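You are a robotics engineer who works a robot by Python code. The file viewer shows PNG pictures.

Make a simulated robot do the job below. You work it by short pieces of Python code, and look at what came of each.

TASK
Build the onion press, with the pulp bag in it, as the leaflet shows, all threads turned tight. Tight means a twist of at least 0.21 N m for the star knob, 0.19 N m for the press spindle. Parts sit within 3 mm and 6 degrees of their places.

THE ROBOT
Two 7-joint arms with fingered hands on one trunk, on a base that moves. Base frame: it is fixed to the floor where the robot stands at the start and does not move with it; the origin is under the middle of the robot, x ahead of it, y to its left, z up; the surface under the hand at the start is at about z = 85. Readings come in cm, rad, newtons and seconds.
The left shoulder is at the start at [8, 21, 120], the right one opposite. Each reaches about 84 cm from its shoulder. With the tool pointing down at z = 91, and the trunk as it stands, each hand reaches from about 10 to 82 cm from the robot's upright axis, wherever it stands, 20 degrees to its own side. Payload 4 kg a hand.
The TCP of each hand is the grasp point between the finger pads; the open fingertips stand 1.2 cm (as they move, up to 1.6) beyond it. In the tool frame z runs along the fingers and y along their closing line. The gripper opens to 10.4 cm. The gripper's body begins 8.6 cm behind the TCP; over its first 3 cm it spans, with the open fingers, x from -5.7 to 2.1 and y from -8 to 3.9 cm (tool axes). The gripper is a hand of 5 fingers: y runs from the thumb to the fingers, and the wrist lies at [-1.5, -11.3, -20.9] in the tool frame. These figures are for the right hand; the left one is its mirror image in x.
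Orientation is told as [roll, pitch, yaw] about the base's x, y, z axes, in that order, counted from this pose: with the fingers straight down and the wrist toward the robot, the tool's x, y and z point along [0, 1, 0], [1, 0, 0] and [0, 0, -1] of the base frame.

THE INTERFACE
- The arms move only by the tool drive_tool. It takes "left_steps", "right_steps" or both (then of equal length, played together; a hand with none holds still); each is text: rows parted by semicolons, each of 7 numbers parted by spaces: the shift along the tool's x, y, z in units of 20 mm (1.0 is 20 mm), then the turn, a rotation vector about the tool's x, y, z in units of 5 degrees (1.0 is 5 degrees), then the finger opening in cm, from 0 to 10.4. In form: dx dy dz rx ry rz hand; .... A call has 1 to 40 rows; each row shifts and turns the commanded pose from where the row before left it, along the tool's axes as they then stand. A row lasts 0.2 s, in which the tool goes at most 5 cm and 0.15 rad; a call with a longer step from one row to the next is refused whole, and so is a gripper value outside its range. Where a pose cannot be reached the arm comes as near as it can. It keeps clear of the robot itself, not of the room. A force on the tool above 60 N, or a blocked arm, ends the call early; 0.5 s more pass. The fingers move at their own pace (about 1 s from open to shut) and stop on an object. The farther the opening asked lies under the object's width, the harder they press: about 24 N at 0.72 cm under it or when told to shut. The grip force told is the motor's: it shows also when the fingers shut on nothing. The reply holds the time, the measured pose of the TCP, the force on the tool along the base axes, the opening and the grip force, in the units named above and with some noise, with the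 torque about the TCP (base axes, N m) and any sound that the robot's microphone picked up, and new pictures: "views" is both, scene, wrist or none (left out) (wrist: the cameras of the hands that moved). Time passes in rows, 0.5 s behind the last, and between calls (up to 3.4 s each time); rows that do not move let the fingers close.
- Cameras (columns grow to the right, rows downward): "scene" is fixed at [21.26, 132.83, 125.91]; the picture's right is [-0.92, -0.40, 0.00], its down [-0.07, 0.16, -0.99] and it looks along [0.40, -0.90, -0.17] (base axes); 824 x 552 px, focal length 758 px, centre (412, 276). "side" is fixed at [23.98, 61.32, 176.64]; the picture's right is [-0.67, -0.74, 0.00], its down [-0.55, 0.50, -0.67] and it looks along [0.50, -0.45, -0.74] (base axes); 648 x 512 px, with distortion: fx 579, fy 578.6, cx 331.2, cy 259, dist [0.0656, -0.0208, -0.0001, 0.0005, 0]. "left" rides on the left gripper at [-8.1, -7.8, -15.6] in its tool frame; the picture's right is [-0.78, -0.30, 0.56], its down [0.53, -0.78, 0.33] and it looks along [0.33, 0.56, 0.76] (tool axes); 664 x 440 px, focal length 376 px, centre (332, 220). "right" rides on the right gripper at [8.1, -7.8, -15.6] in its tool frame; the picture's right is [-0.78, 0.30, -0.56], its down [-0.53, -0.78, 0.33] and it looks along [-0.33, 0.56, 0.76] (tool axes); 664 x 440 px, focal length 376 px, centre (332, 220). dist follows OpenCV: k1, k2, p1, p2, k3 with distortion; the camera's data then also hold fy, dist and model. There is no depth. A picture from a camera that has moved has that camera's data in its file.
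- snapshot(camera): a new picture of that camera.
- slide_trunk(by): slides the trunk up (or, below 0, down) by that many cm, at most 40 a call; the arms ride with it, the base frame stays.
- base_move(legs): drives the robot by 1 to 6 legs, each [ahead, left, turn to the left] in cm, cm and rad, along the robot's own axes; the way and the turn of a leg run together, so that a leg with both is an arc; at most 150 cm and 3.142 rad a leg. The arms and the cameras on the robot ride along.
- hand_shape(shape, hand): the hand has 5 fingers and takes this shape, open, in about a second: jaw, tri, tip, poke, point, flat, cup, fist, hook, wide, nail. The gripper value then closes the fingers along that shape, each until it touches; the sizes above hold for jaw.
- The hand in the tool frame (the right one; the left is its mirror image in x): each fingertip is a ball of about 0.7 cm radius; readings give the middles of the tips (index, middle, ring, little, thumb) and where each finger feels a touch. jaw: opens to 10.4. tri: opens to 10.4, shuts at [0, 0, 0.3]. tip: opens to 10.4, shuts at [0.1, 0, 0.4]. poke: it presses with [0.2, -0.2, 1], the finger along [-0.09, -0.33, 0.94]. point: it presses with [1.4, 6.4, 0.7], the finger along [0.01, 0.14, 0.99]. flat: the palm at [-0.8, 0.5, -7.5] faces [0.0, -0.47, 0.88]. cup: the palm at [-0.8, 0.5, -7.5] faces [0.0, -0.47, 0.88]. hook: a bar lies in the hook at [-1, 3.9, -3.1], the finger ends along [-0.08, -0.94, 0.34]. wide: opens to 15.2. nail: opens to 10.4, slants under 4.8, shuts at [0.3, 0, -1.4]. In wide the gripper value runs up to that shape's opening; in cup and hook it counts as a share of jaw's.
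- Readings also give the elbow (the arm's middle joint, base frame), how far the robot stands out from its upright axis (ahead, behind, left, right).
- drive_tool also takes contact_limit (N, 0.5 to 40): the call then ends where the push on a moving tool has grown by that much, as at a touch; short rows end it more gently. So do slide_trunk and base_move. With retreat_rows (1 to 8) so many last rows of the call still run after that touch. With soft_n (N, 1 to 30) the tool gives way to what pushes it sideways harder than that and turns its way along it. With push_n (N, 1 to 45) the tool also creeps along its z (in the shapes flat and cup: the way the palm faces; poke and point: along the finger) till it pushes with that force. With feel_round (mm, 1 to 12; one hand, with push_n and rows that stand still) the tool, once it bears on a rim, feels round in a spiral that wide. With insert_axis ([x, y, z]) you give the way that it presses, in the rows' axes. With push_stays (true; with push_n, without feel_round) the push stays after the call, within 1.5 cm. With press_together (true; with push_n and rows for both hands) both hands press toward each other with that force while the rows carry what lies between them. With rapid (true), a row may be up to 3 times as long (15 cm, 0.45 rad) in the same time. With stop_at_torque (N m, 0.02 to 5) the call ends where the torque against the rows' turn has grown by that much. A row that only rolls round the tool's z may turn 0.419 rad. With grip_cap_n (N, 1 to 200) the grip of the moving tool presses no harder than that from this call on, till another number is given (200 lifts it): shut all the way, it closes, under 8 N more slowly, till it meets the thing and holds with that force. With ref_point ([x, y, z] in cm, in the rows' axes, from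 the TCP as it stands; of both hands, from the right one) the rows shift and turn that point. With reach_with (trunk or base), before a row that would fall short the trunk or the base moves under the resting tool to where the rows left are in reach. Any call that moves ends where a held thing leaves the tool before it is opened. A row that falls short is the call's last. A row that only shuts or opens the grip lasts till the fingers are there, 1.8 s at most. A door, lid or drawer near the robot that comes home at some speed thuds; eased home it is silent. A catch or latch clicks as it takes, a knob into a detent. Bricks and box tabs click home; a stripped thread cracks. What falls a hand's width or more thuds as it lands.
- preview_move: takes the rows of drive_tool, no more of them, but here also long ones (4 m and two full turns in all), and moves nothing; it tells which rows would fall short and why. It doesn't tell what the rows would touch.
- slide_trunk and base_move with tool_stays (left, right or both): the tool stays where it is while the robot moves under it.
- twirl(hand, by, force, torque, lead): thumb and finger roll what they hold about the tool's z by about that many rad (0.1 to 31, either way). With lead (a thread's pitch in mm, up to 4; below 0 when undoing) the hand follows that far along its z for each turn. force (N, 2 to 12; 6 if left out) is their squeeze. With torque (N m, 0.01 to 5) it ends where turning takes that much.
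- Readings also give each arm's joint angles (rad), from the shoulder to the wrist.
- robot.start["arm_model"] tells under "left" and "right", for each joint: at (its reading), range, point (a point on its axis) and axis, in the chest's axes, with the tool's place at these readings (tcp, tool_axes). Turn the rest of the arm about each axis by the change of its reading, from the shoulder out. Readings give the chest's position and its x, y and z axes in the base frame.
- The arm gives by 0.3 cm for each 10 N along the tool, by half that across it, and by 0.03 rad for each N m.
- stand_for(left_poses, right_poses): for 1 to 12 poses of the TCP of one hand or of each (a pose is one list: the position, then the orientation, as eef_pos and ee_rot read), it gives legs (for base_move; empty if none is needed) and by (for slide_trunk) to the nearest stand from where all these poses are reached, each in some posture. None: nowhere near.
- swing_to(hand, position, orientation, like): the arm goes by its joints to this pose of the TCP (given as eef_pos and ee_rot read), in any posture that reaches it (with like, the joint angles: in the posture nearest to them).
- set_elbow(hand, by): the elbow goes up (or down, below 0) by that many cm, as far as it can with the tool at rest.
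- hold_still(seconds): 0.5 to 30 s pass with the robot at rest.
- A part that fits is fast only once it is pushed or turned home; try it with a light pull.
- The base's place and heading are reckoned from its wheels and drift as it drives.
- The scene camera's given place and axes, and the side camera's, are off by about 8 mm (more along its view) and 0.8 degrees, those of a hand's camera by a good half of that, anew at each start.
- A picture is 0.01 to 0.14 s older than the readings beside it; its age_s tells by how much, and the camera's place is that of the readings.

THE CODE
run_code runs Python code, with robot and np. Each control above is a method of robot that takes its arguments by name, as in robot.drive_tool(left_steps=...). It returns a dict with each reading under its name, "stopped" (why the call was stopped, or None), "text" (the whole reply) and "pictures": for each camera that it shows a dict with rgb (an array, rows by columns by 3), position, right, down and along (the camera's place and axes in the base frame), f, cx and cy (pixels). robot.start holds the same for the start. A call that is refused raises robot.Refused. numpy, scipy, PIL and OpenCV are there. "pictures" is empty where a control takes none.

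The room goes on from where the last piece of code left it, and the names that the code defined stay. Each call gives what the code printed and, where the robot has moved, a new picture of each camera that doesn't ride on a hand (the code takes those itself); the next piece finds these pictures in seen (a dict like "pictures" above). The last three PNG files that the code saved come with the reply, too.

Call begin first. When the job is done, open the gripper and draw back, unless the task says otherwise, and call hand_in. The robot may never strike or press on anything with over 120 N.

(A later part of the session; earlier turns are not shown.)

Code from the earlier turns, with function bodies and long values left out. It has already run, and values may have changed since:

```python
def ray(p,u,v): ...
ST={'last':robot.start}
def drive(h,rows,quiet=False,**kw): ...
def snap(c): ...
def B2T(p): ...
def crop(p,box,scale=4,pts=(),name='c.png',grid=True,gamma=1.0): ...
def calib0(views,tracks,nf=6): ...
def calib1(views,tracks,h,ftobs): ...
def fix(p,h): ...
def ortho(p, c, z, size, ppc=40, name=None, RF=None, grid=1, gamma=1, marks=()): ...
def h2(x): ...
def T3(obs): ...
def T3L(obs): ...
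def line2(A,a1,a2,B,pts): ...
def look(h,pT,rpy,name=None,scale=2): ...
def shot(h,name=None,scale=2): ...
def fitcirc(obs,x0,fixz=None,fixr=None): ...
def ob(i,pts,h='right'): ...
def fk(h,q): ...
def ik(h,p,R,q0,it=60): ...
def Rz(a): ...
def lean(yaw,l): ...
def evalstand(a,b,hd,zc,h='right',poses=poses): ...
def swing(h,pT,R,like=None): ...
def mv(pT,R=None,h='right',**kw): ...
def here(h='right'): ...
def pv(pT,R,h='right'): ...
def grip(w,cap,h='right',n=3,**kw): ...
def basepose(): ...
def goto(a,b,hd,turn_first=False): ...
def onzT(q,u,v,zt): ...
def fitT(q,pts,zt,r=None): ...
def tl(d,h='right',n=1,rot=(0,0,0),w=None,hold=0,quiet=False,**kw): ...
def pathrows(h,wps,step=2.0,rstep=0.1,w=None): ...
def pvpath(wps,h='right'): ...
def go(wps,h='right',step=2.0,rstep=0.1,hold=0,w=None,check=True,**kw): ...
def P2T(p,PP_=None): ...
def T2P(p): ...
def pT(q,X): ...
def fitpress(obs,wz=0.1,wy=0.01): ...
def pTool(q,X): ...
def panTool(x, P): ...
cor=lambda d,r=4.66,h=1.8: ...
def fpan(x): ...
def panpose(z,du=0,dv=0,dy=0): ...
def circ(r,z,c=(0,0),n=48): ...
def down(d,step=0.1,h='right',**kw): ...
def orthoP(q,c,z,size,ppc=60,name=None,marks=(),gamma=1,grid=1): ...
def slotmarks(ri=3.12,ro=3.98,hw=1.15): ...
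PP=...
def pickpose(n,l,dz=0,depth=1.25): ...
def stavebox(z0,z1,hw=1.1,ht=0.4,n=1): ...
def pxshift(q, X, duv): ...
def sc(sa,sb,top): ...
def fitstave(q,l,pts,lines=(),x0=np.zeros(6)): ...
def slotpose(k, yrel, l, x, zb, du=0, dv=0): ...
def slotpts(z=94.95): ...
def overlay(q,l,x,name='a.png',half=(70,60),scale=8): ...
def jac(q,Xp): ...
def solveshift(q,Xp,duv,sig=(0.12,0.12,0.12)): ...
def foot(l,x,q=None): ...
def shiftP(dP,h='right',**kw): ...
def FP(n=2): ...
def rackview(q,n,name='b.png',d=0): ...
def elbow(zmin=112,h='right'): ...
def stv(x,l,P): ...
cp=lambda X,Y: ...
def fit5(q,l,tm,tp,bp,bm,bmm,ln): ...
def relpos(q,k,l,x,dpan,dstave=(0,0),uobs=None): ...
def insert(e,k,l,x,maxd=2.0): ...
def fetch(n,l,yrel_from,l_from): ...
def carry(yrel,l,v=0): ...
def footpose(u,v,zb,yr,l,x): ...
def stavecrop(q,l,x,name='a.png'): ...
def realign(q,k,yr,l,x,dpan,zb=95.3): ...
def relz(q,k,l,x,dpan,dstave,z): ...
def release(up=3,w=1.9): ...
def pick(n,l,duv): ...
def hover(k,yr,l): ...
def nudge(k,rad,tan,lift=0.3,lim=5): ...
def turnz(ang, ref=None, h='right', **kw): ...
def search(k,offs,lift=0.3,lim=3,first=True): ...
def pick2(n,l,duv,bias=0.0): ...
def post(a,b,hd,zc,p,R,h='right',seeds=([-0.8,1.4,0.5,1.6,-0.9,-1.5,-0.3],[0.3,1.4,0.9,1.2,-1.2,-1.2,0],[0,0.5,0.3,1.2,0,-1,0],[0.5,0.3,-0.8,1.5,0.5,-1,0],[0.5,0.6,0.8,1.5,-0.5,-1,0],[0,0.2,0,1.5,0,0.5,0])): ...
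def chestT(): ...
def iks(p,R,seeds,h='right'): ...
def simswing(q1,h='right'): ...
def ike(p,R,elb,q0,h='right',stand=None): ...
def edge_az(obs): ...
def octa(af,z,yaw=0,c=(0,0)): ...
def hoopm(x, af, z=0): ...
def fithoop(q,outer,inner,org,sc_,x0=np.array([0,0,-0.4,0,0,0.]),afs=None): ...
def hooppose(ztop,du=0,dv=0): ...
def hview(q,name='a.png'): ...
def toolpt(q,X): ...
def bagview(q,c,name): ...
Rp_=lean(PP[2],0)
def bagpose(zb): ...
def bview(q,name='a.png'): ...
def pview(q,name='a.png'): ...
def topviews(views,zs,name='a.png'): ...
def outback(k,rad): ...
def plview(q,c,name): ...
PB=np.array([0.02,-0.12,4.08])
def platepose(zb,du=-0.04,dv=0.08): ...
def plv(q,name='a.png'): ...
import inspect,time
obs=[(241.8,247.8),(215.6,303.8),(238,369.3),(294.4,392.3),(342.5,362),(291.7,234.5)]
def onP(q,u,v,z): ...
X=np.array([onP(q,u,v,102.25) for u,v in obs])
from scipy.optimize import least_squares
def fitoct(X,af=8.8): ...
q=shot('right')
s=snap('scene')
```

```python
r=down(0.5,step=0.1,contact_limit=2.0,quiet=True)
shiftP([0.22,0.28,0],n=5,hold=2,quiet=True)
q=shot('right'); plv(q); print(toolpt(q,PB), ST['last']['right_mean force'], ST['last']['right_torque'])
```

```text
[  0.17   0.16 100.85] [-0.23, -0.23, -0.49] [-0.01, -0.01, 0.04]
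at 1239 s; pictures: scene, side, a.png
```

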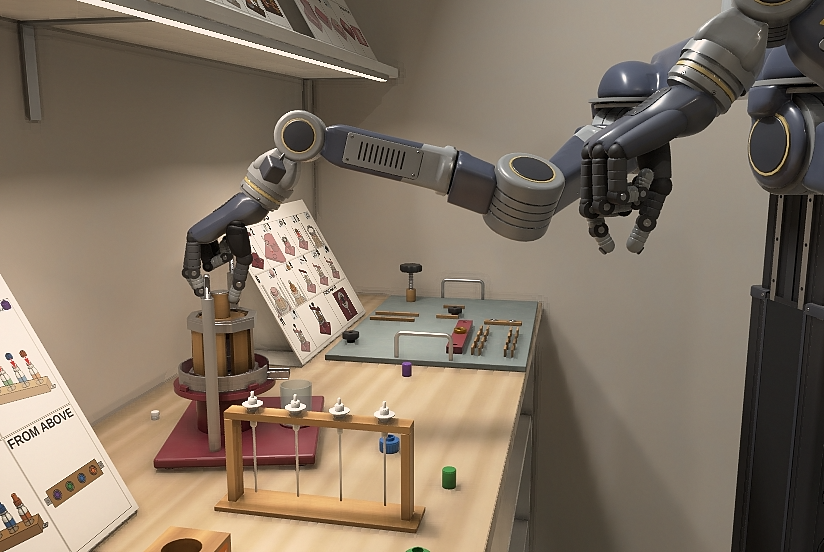

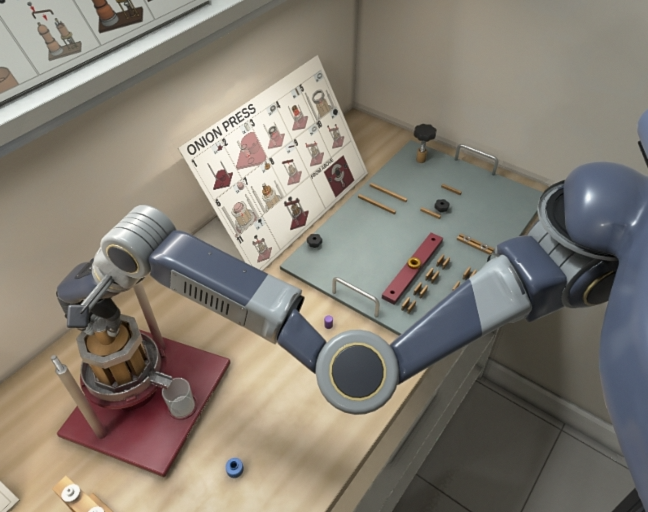

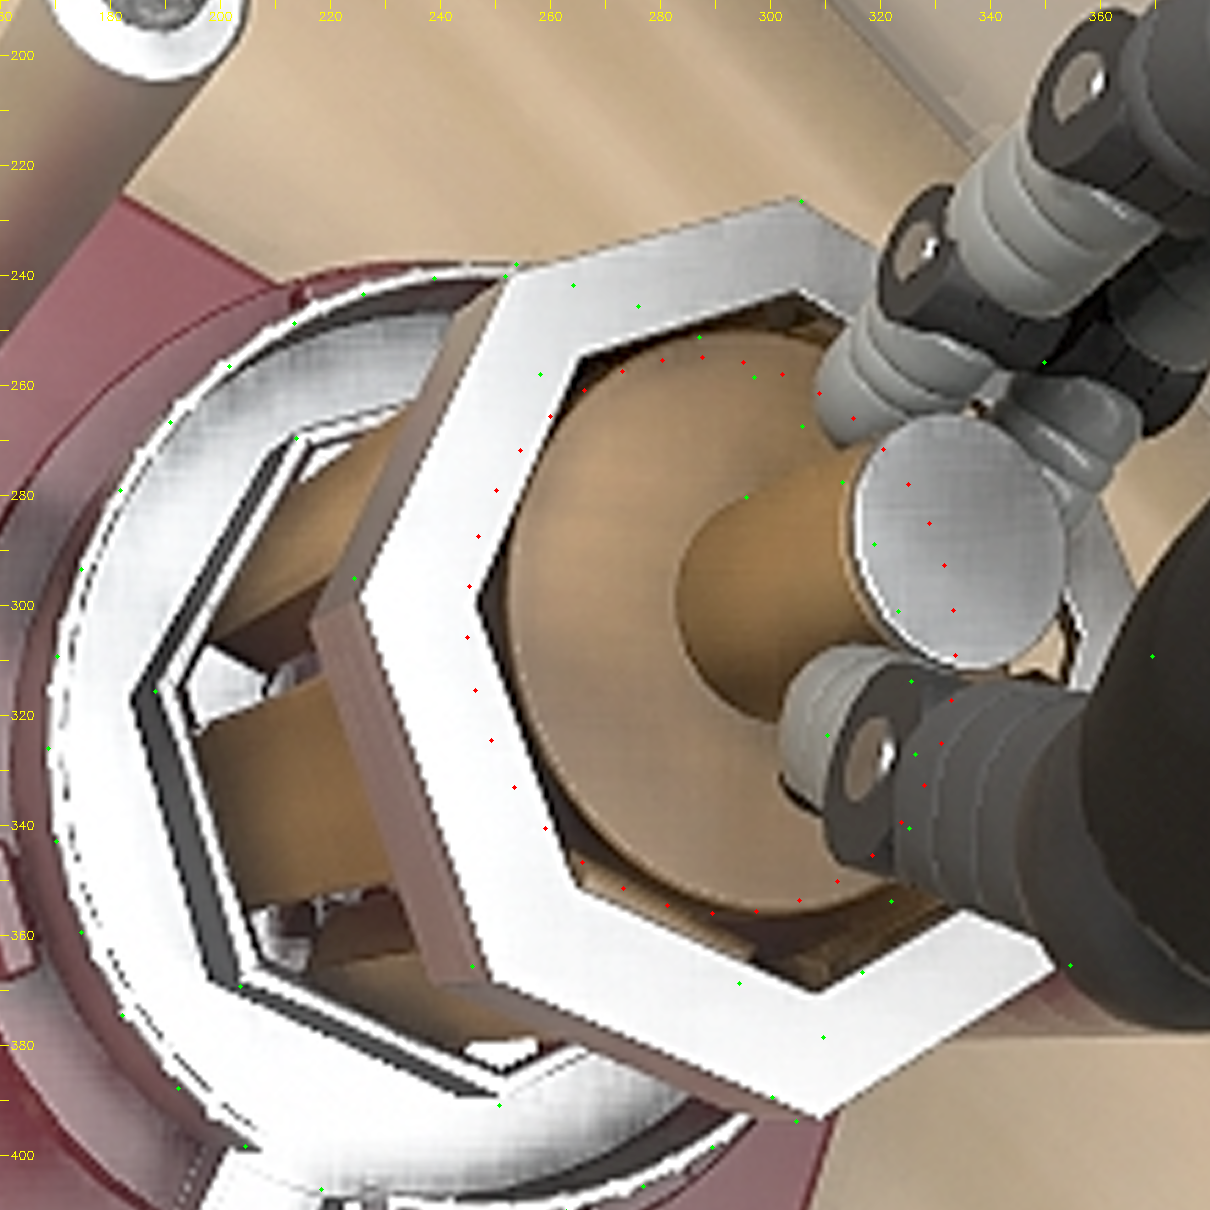

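```python
obs=[(305.2,226),(252.8,240.5),(225.5,298.2),(249.5,368.3),(309.2,393.3)]
print(fitoct(np.array([onP(q,u,v,102.25) for u,v in obs])))
obs2=[(213.6,268.5),(187.5,315),(203.7,368.8),(250,389.5)]
print(fitoct(np.array([onP(q,u,v,94.95) for u,v in obs2]),8.65))
shiftP([-0.12,-0.1,0],n=2,hold=1,quiet=True)
r=down(1.8,step=0.08,contact_limit=2.0)
q=shot('right'); plv(q); print(toolpt(q,PB), ST['last']['right_mean force'], ST['last']['right_torque'])
```

```text
(array([ 0.04, -0.09,  0.03]), np.float64(0.047165529681978846))
(array([0.04, 0.06, 0.  ]), np.float64(0.03787472577250828))
right pos [ 85.08  52.23 103.48] rot [0.002, -0.003, 0.489] F [-0.1, -0.1, 0.1] T [-0.03, 0.0, -0.04] w 1.28 g 11.1 stop stopped in row 22 (right hand): the force on the tool changed by as much as was asked; the commanded pose now lies on the row's line, as far along as the tool got
   > right_touch: [[0.69, 0.91, 0.45], [-0.59, 0.83, 0.27], -, -, [0.05, -1.31, 0.29]]
   > right joints allow a turn about the tool's z of: [0.873, -1.222]
   > stopped in row 22 (right hand): the force on the tool changed by as much as was asked; the commanded pose now lies on the row's line, as far along as the tool got
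[ 0.06  0.18 99.35] [-0.19, -0.12, 0.53] [0.01, 0.0, -0.02]
at 1245 s; pictures: scene, side, a.png
```

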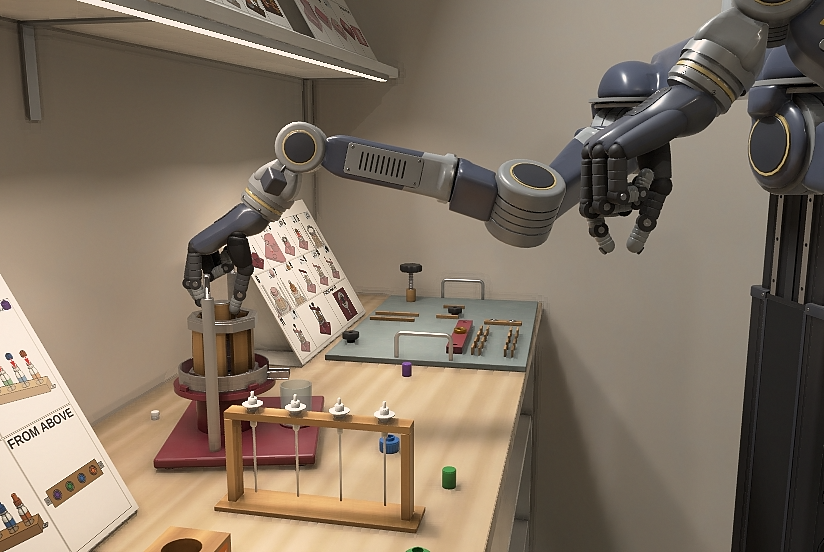

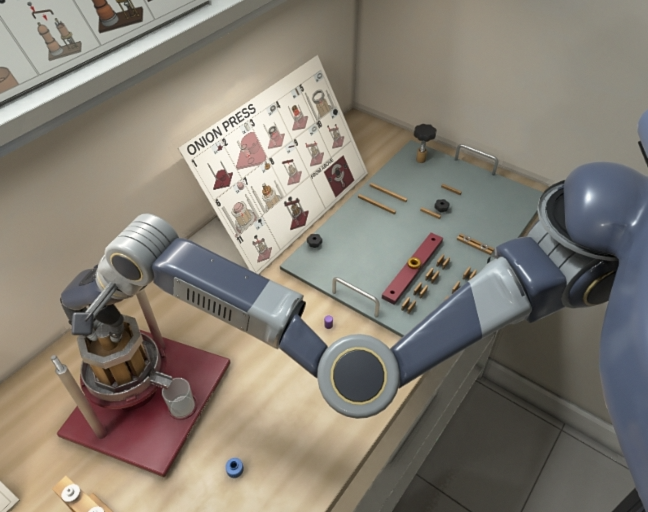

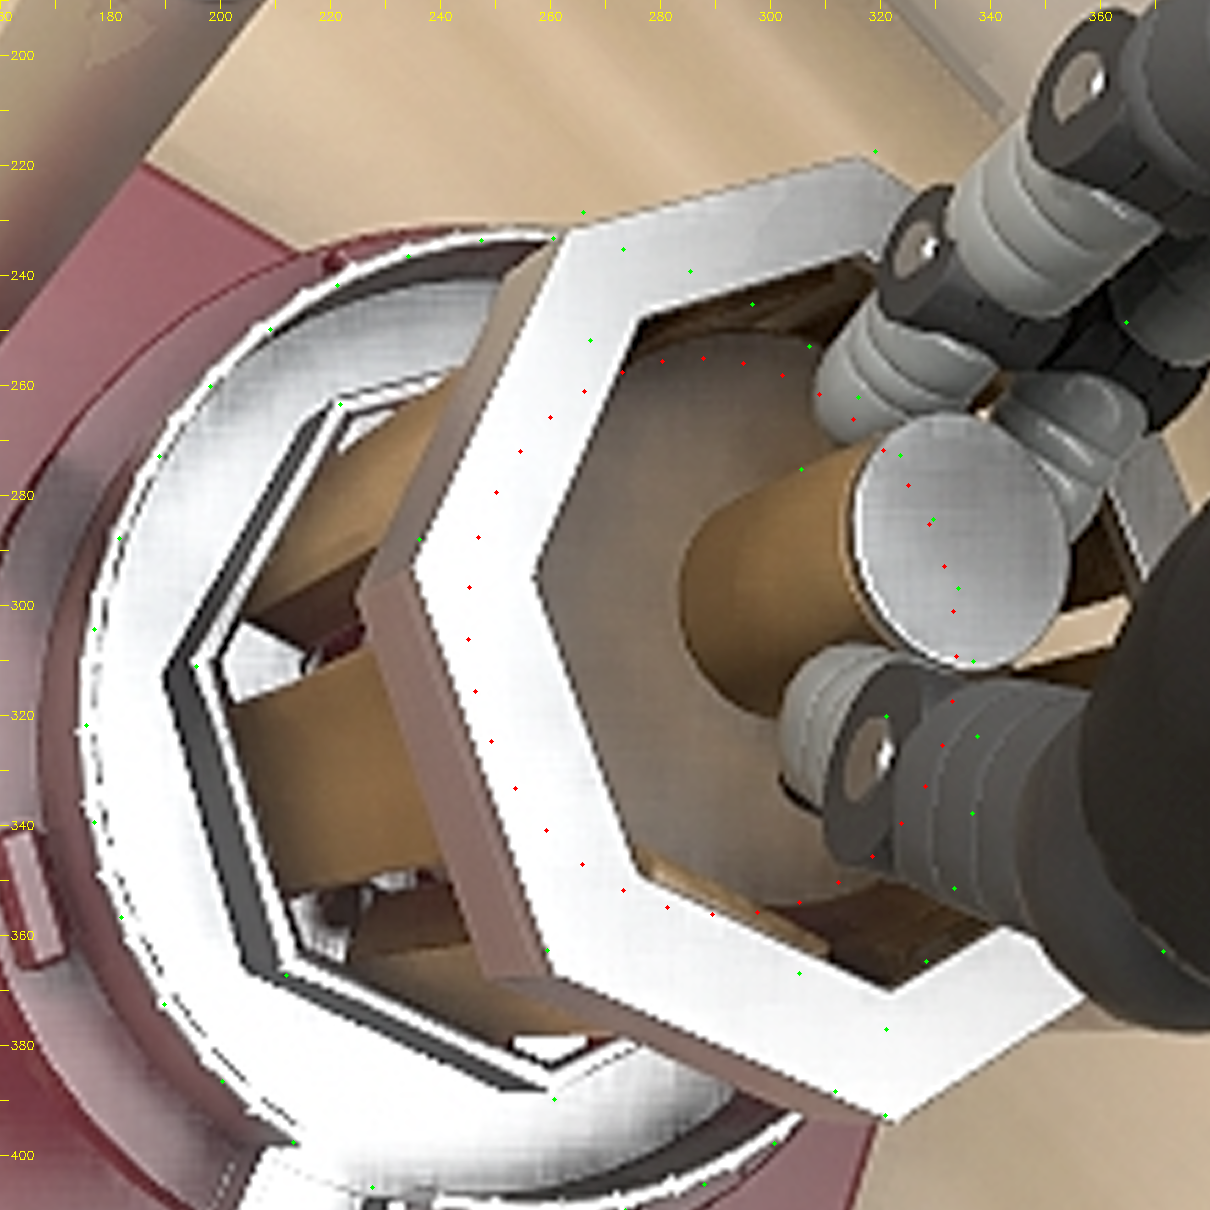

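```python
obs=[(316.5,218.3),(263.7,232),(235.2,293.5),(261.2,366.7),(322.7,394.3)]
print(fitoct(np.array([onP(q,u,v,102.25) for u,v in obs])))
obs2=[(220.8,262.3),(195,310.3),(211.3,366),(259.5,388.5)]
print(fitoct(np.array([onP(q,u,v,94.95) for u,v in obs2]),8.65))
grip(0,4,n=3,quiet=True)
r=drive('right',[[0,0,0,0,0,0,w] for w in (1.6,2.0,2.4,2.8,3.1,3.1,3.1)])
q=shot('right'); plv(q)
print(ST['last']['right_fingertips'])
```

```text
(array([-0.1 , -0.01,  0.03]), np.float64(0.02797504836934639))
(array([0.04, 0.09, 0.  ]), np.float64(0.03197362772517143))
right pos [ 85.09  52.23 103.47] rot [0.002, -0.003, 0.486] F [-0.1, 0.4, -0.8] T [0.0, 0.01, 0.0] w 3.11 g 0.2 stop None
   > right joints allow a turn about the tool's z of: [0.873, -1.222]
[[0.76, 2.25, 0.38], [-0.91, 2.32, 0.34], [-2.48, -0.72, -5.6], [-3.69, -0.78, -6.23], [0.0, -2.35, 0.32]]
at 1249 s; pictures: scene, side, a.png
```

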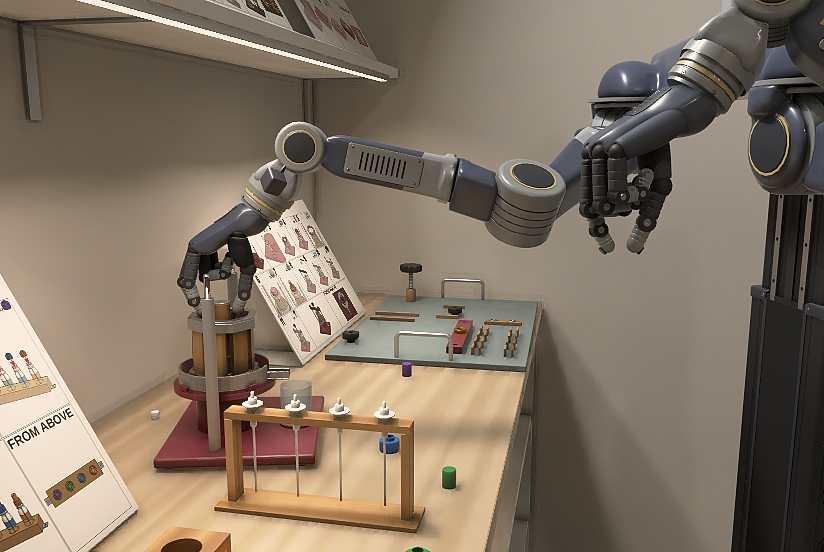

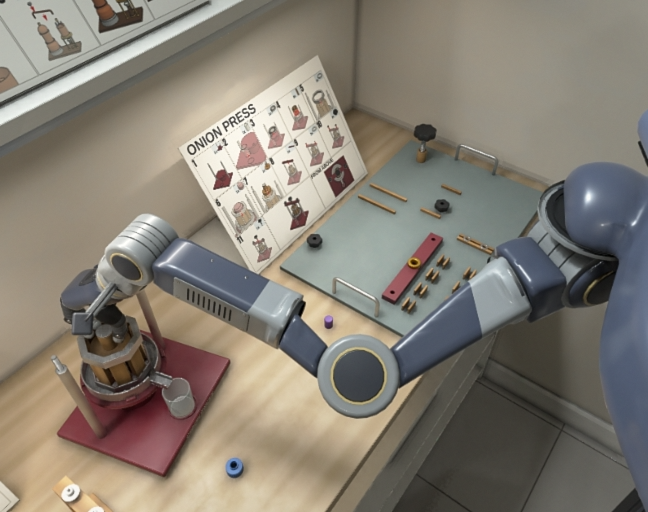

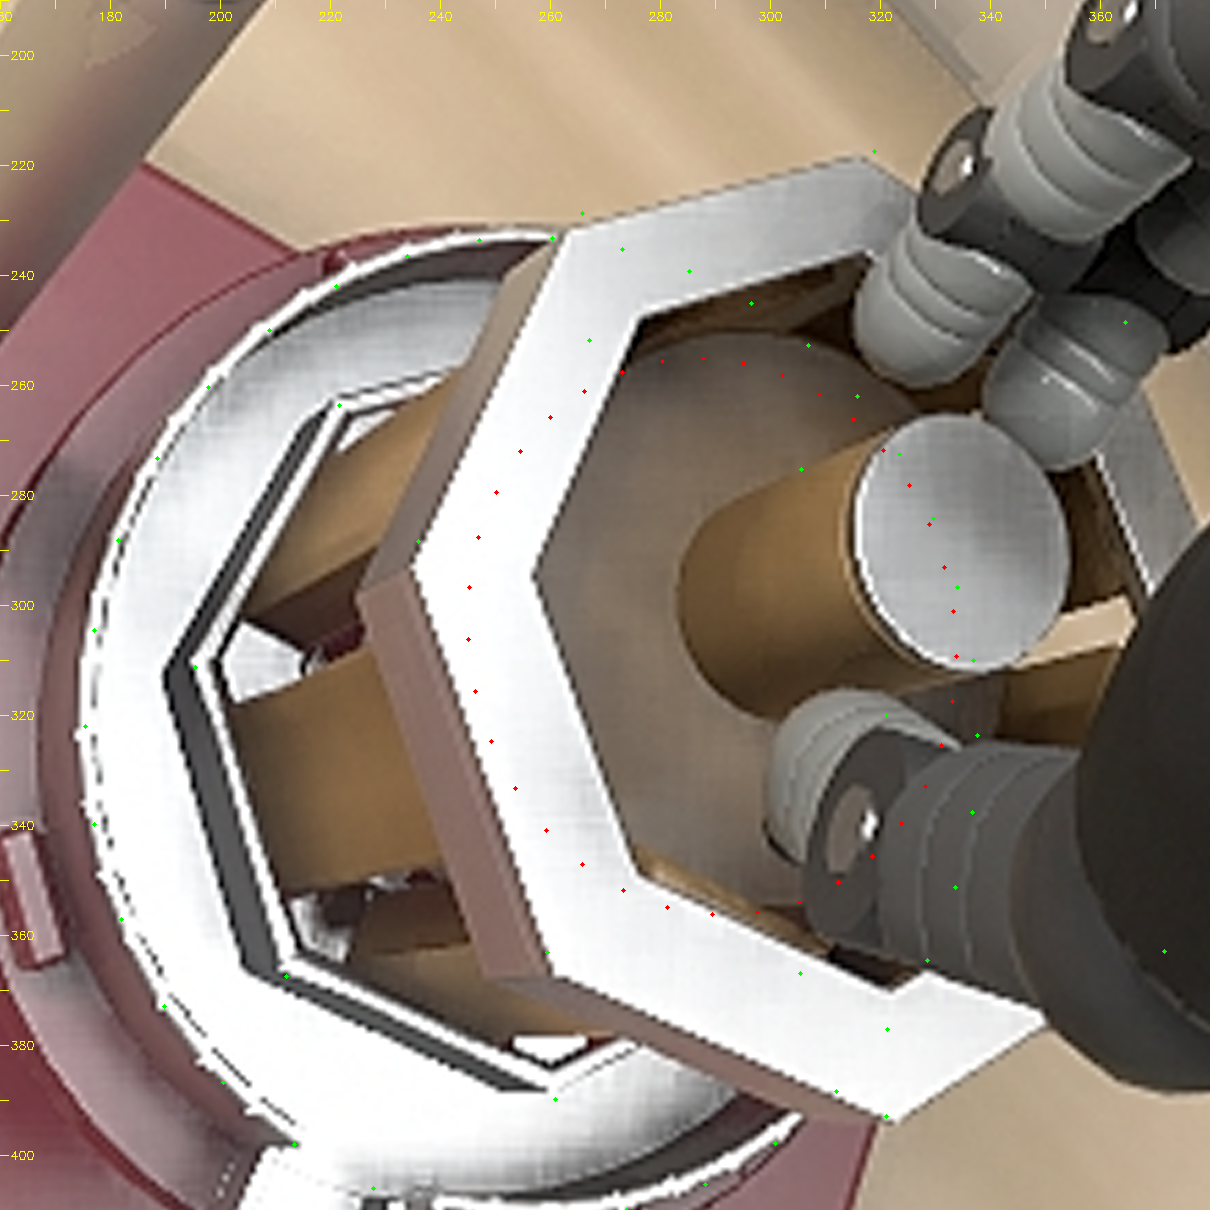

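```python
down(-4,step=0.5,quiet=True)
go([(P2T([1,-3,110]),Rp_)],hold=2,quiet=True)
qa=shot('right')
go([(P2T([-5,2,109]),lean(PP[2]-0.7,0))],hold=2,quiet=True)
qb=shot('right')
topviews((qa,qb),[(104.2,circ(1.15,0,(0,0),24)),(102.25,octa(8.8,0)),(95.35,np.vstack([circ(5.93,0,(0,0),36)]))])
```

```text
every row is in reach
every row is in reach
at 1255 s; pictures: scene, side, a.png
```

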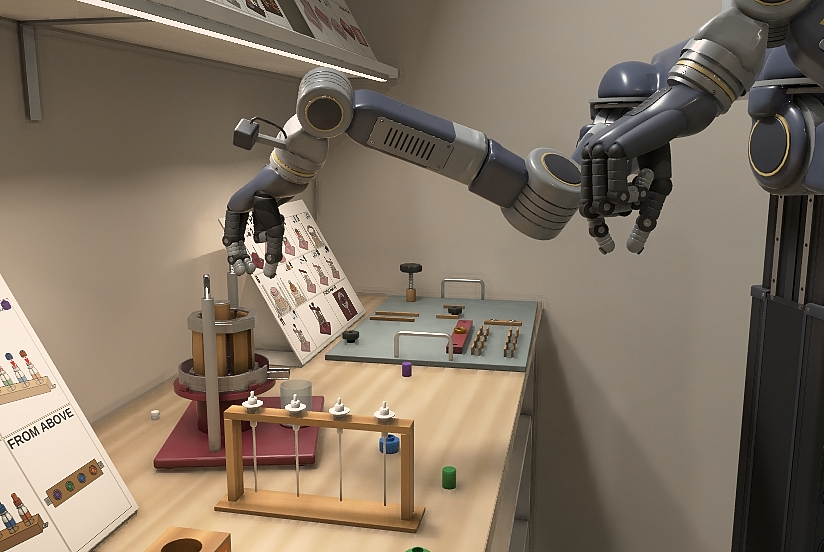

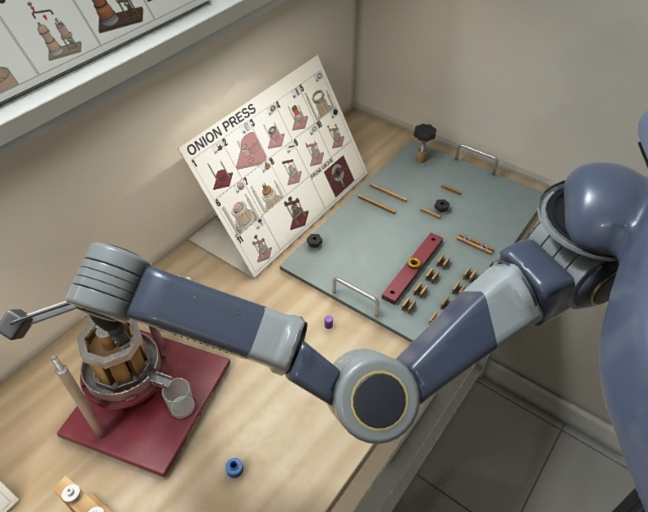

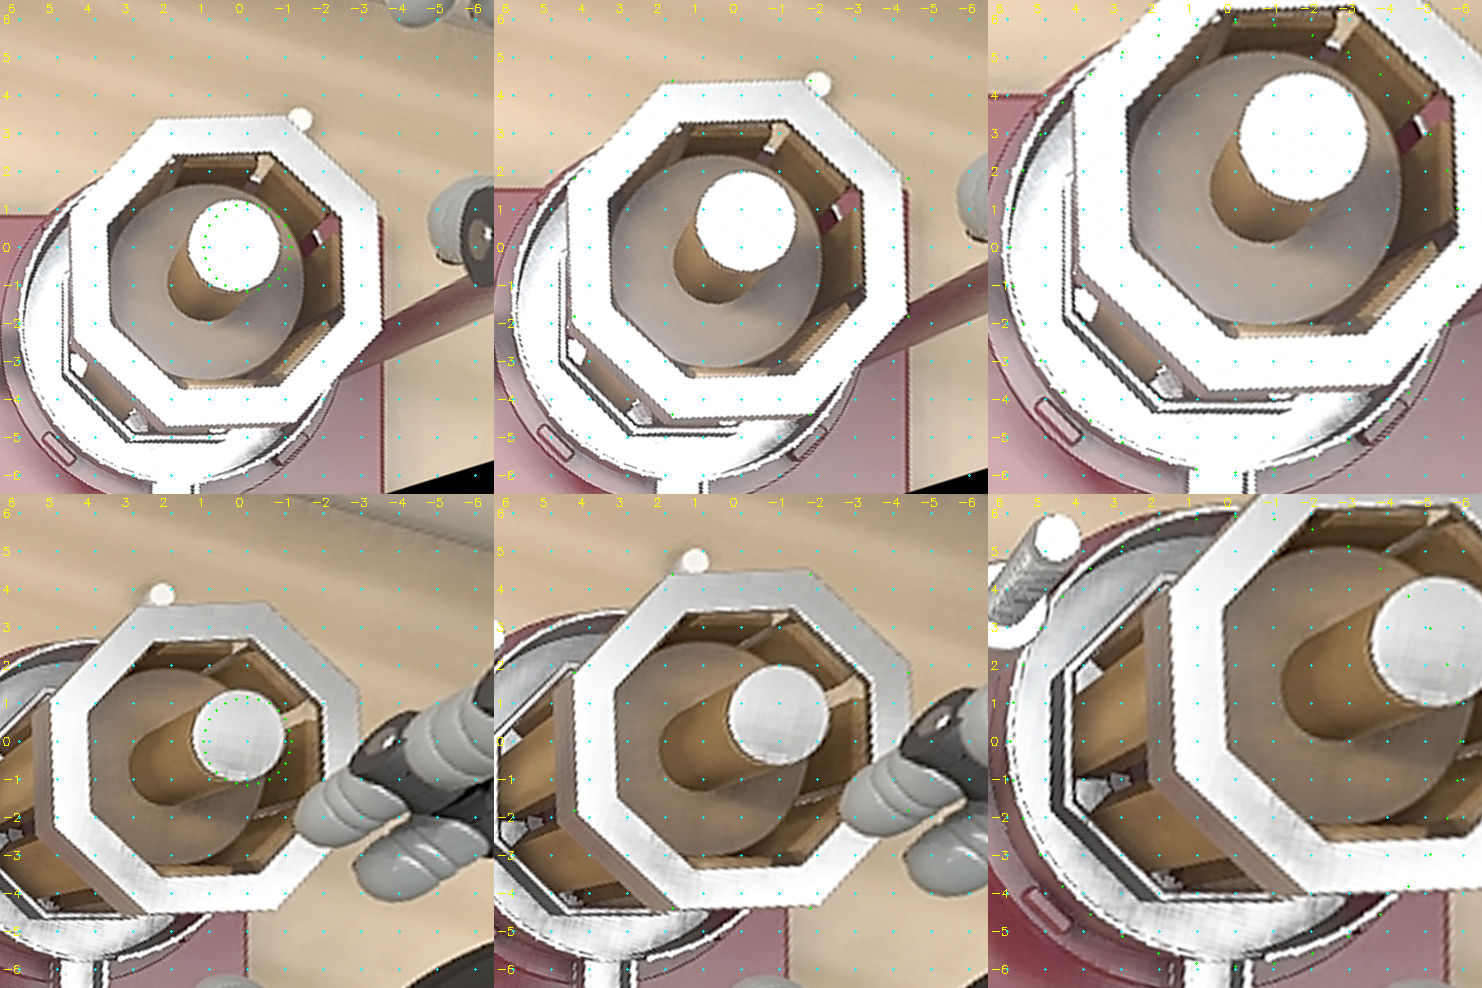

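```python
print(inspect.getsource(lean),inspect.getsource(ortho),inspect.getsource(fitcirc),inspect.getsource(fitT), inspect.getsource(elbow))
r=go([(np.array([80,25,111.]),lean(0,0)),(np.array([72,-5,106.]),lean(0,0)),(np.array([70,-22,97.]),lean(0.03,0))],hold=2,w=5.0)
print(ST['last']['right_elbow'])
q1=shot('right','a.png')
_=ortho(q1,(69.5,-19.5),87.45,26,40,'b.png')
```

```text
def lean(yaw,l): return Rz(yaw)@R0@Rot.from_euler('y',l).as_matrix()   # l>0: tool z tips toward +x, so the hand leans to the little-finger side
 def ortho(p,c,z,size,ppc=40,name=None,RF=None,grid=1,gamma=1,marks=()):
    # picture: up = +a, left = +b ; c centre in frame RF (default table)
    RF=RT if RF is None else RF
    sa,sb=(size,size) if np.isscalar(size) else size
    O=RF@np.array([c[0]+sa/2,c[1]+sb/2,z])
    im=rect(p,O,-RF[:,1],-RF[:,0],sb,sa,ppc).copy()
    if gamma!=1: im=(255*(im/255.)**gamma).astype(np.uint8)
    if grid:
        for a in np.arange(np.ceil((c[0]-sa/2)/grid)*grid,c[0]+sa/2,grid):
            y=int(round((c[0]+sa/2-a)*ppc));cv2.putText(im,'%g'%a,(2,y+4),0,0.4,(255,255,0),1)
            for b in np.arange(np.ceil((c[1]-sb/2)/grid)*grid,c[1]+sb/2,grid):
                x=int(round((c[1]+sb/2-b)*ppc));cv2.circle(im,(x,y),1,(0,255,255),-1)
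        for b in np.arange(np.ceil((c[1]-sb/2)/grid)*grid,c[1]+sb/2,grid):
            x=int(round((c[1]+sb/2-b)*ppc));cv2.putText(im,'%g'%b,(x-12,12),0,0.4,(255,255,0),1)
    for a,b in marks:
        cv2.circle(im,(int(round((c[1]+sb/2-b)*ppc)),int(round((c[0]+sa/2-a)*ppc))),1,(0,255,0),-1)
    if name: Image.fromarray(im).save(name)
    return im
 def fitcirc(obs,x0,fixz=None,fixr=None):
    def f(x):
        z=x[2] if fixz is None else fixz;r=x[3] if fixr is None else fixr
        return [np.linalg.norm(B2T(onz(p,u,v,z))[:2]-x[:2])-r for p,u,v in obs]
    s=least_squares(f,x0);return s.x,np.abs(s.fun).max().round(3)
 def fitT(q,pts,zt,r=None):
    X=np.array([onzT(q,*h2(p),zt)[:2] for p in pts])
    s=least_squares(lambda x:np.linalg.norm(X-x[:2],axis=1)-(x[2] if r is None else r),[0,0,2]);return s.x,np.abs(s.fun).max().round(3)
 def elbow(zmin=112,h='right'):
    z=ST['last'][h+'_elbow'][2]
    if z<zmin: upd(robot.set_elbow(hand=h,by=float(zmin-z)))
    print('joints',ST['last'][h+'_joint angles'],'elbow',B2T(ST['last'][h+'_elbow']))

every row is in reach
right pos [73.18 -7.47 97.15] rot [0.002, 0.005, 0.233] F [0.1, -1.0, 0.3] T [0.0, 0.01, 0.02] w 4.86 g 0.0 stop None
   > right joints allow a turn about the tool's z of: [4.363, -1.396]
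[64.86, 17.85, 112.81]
at 1264 s; pictures: scene, side, a.png, b.png
```

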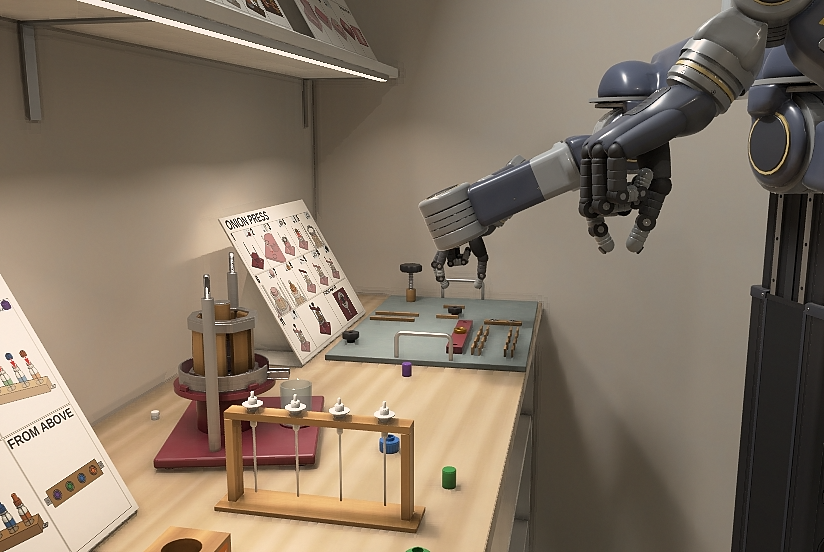

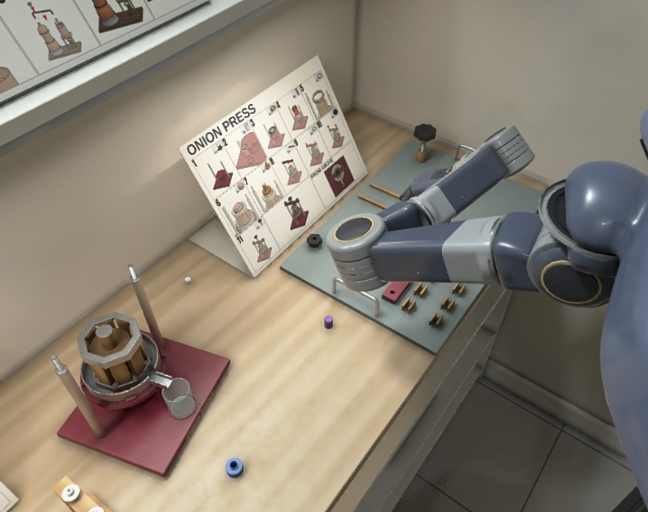

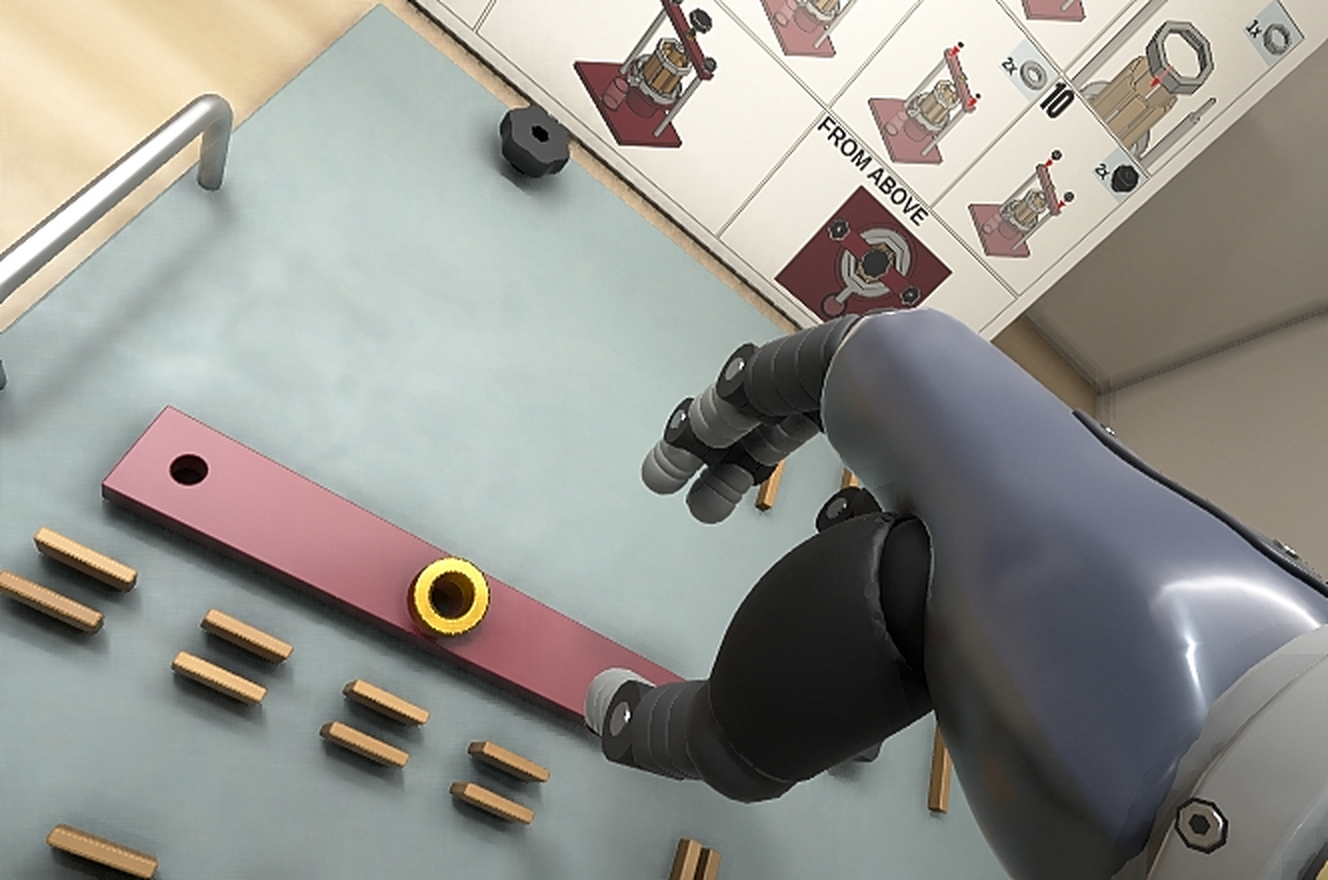

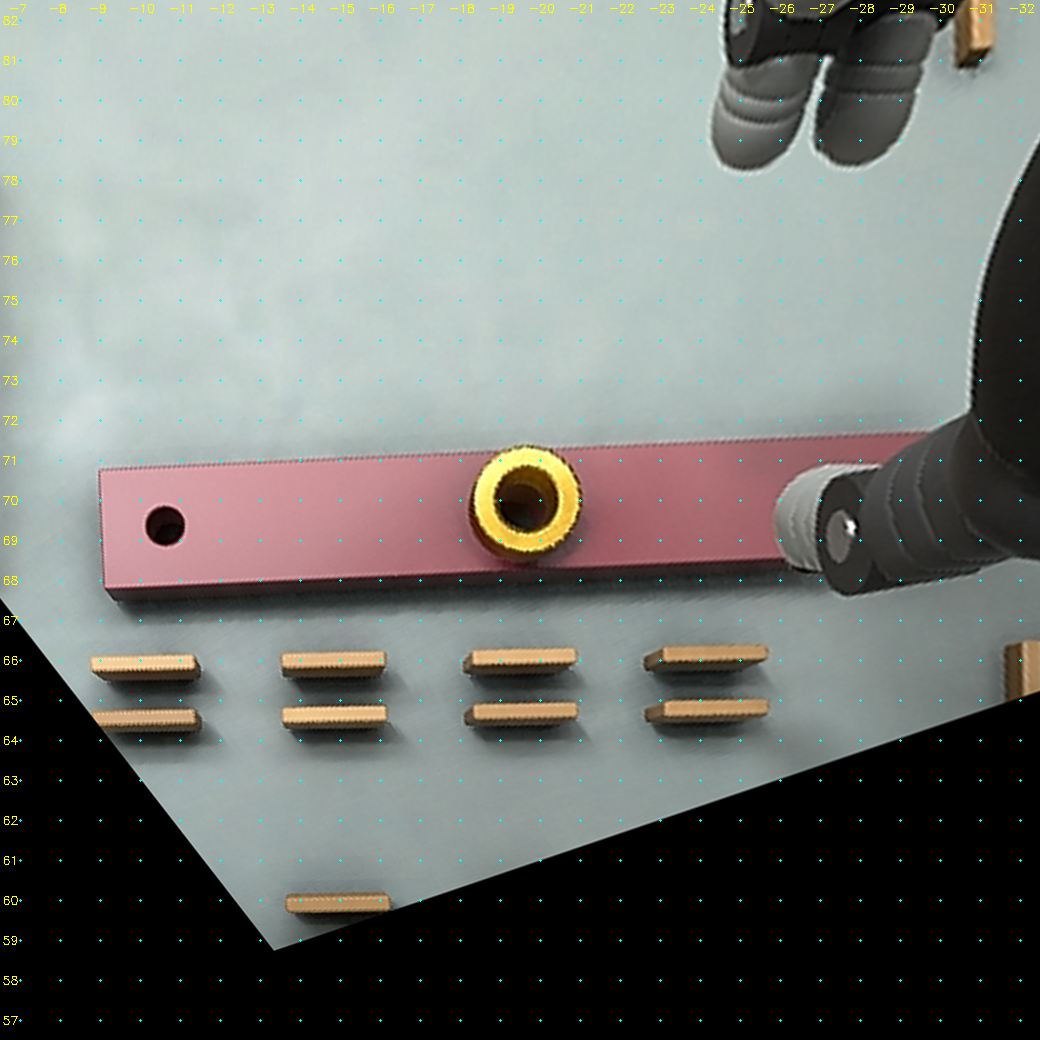

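```python
r=go([(np.array([74,-33,98.]),lean(0.03,0))],hold=2,quiet=True)
q2=shot('right','a.png')
_=ortho(q2,(69.5,-22.5),87.35,(24,32),40,'b.png')
r=go([(np.array([80,-24,102.]),lean(-0.5,0))],hold=2,quiet=True)
q3=shot('right','c.png')
```

```text
every row is in reach
every row is in reach
at 1268 s; pictures: scene, side, a.png, b.png, c.png
```

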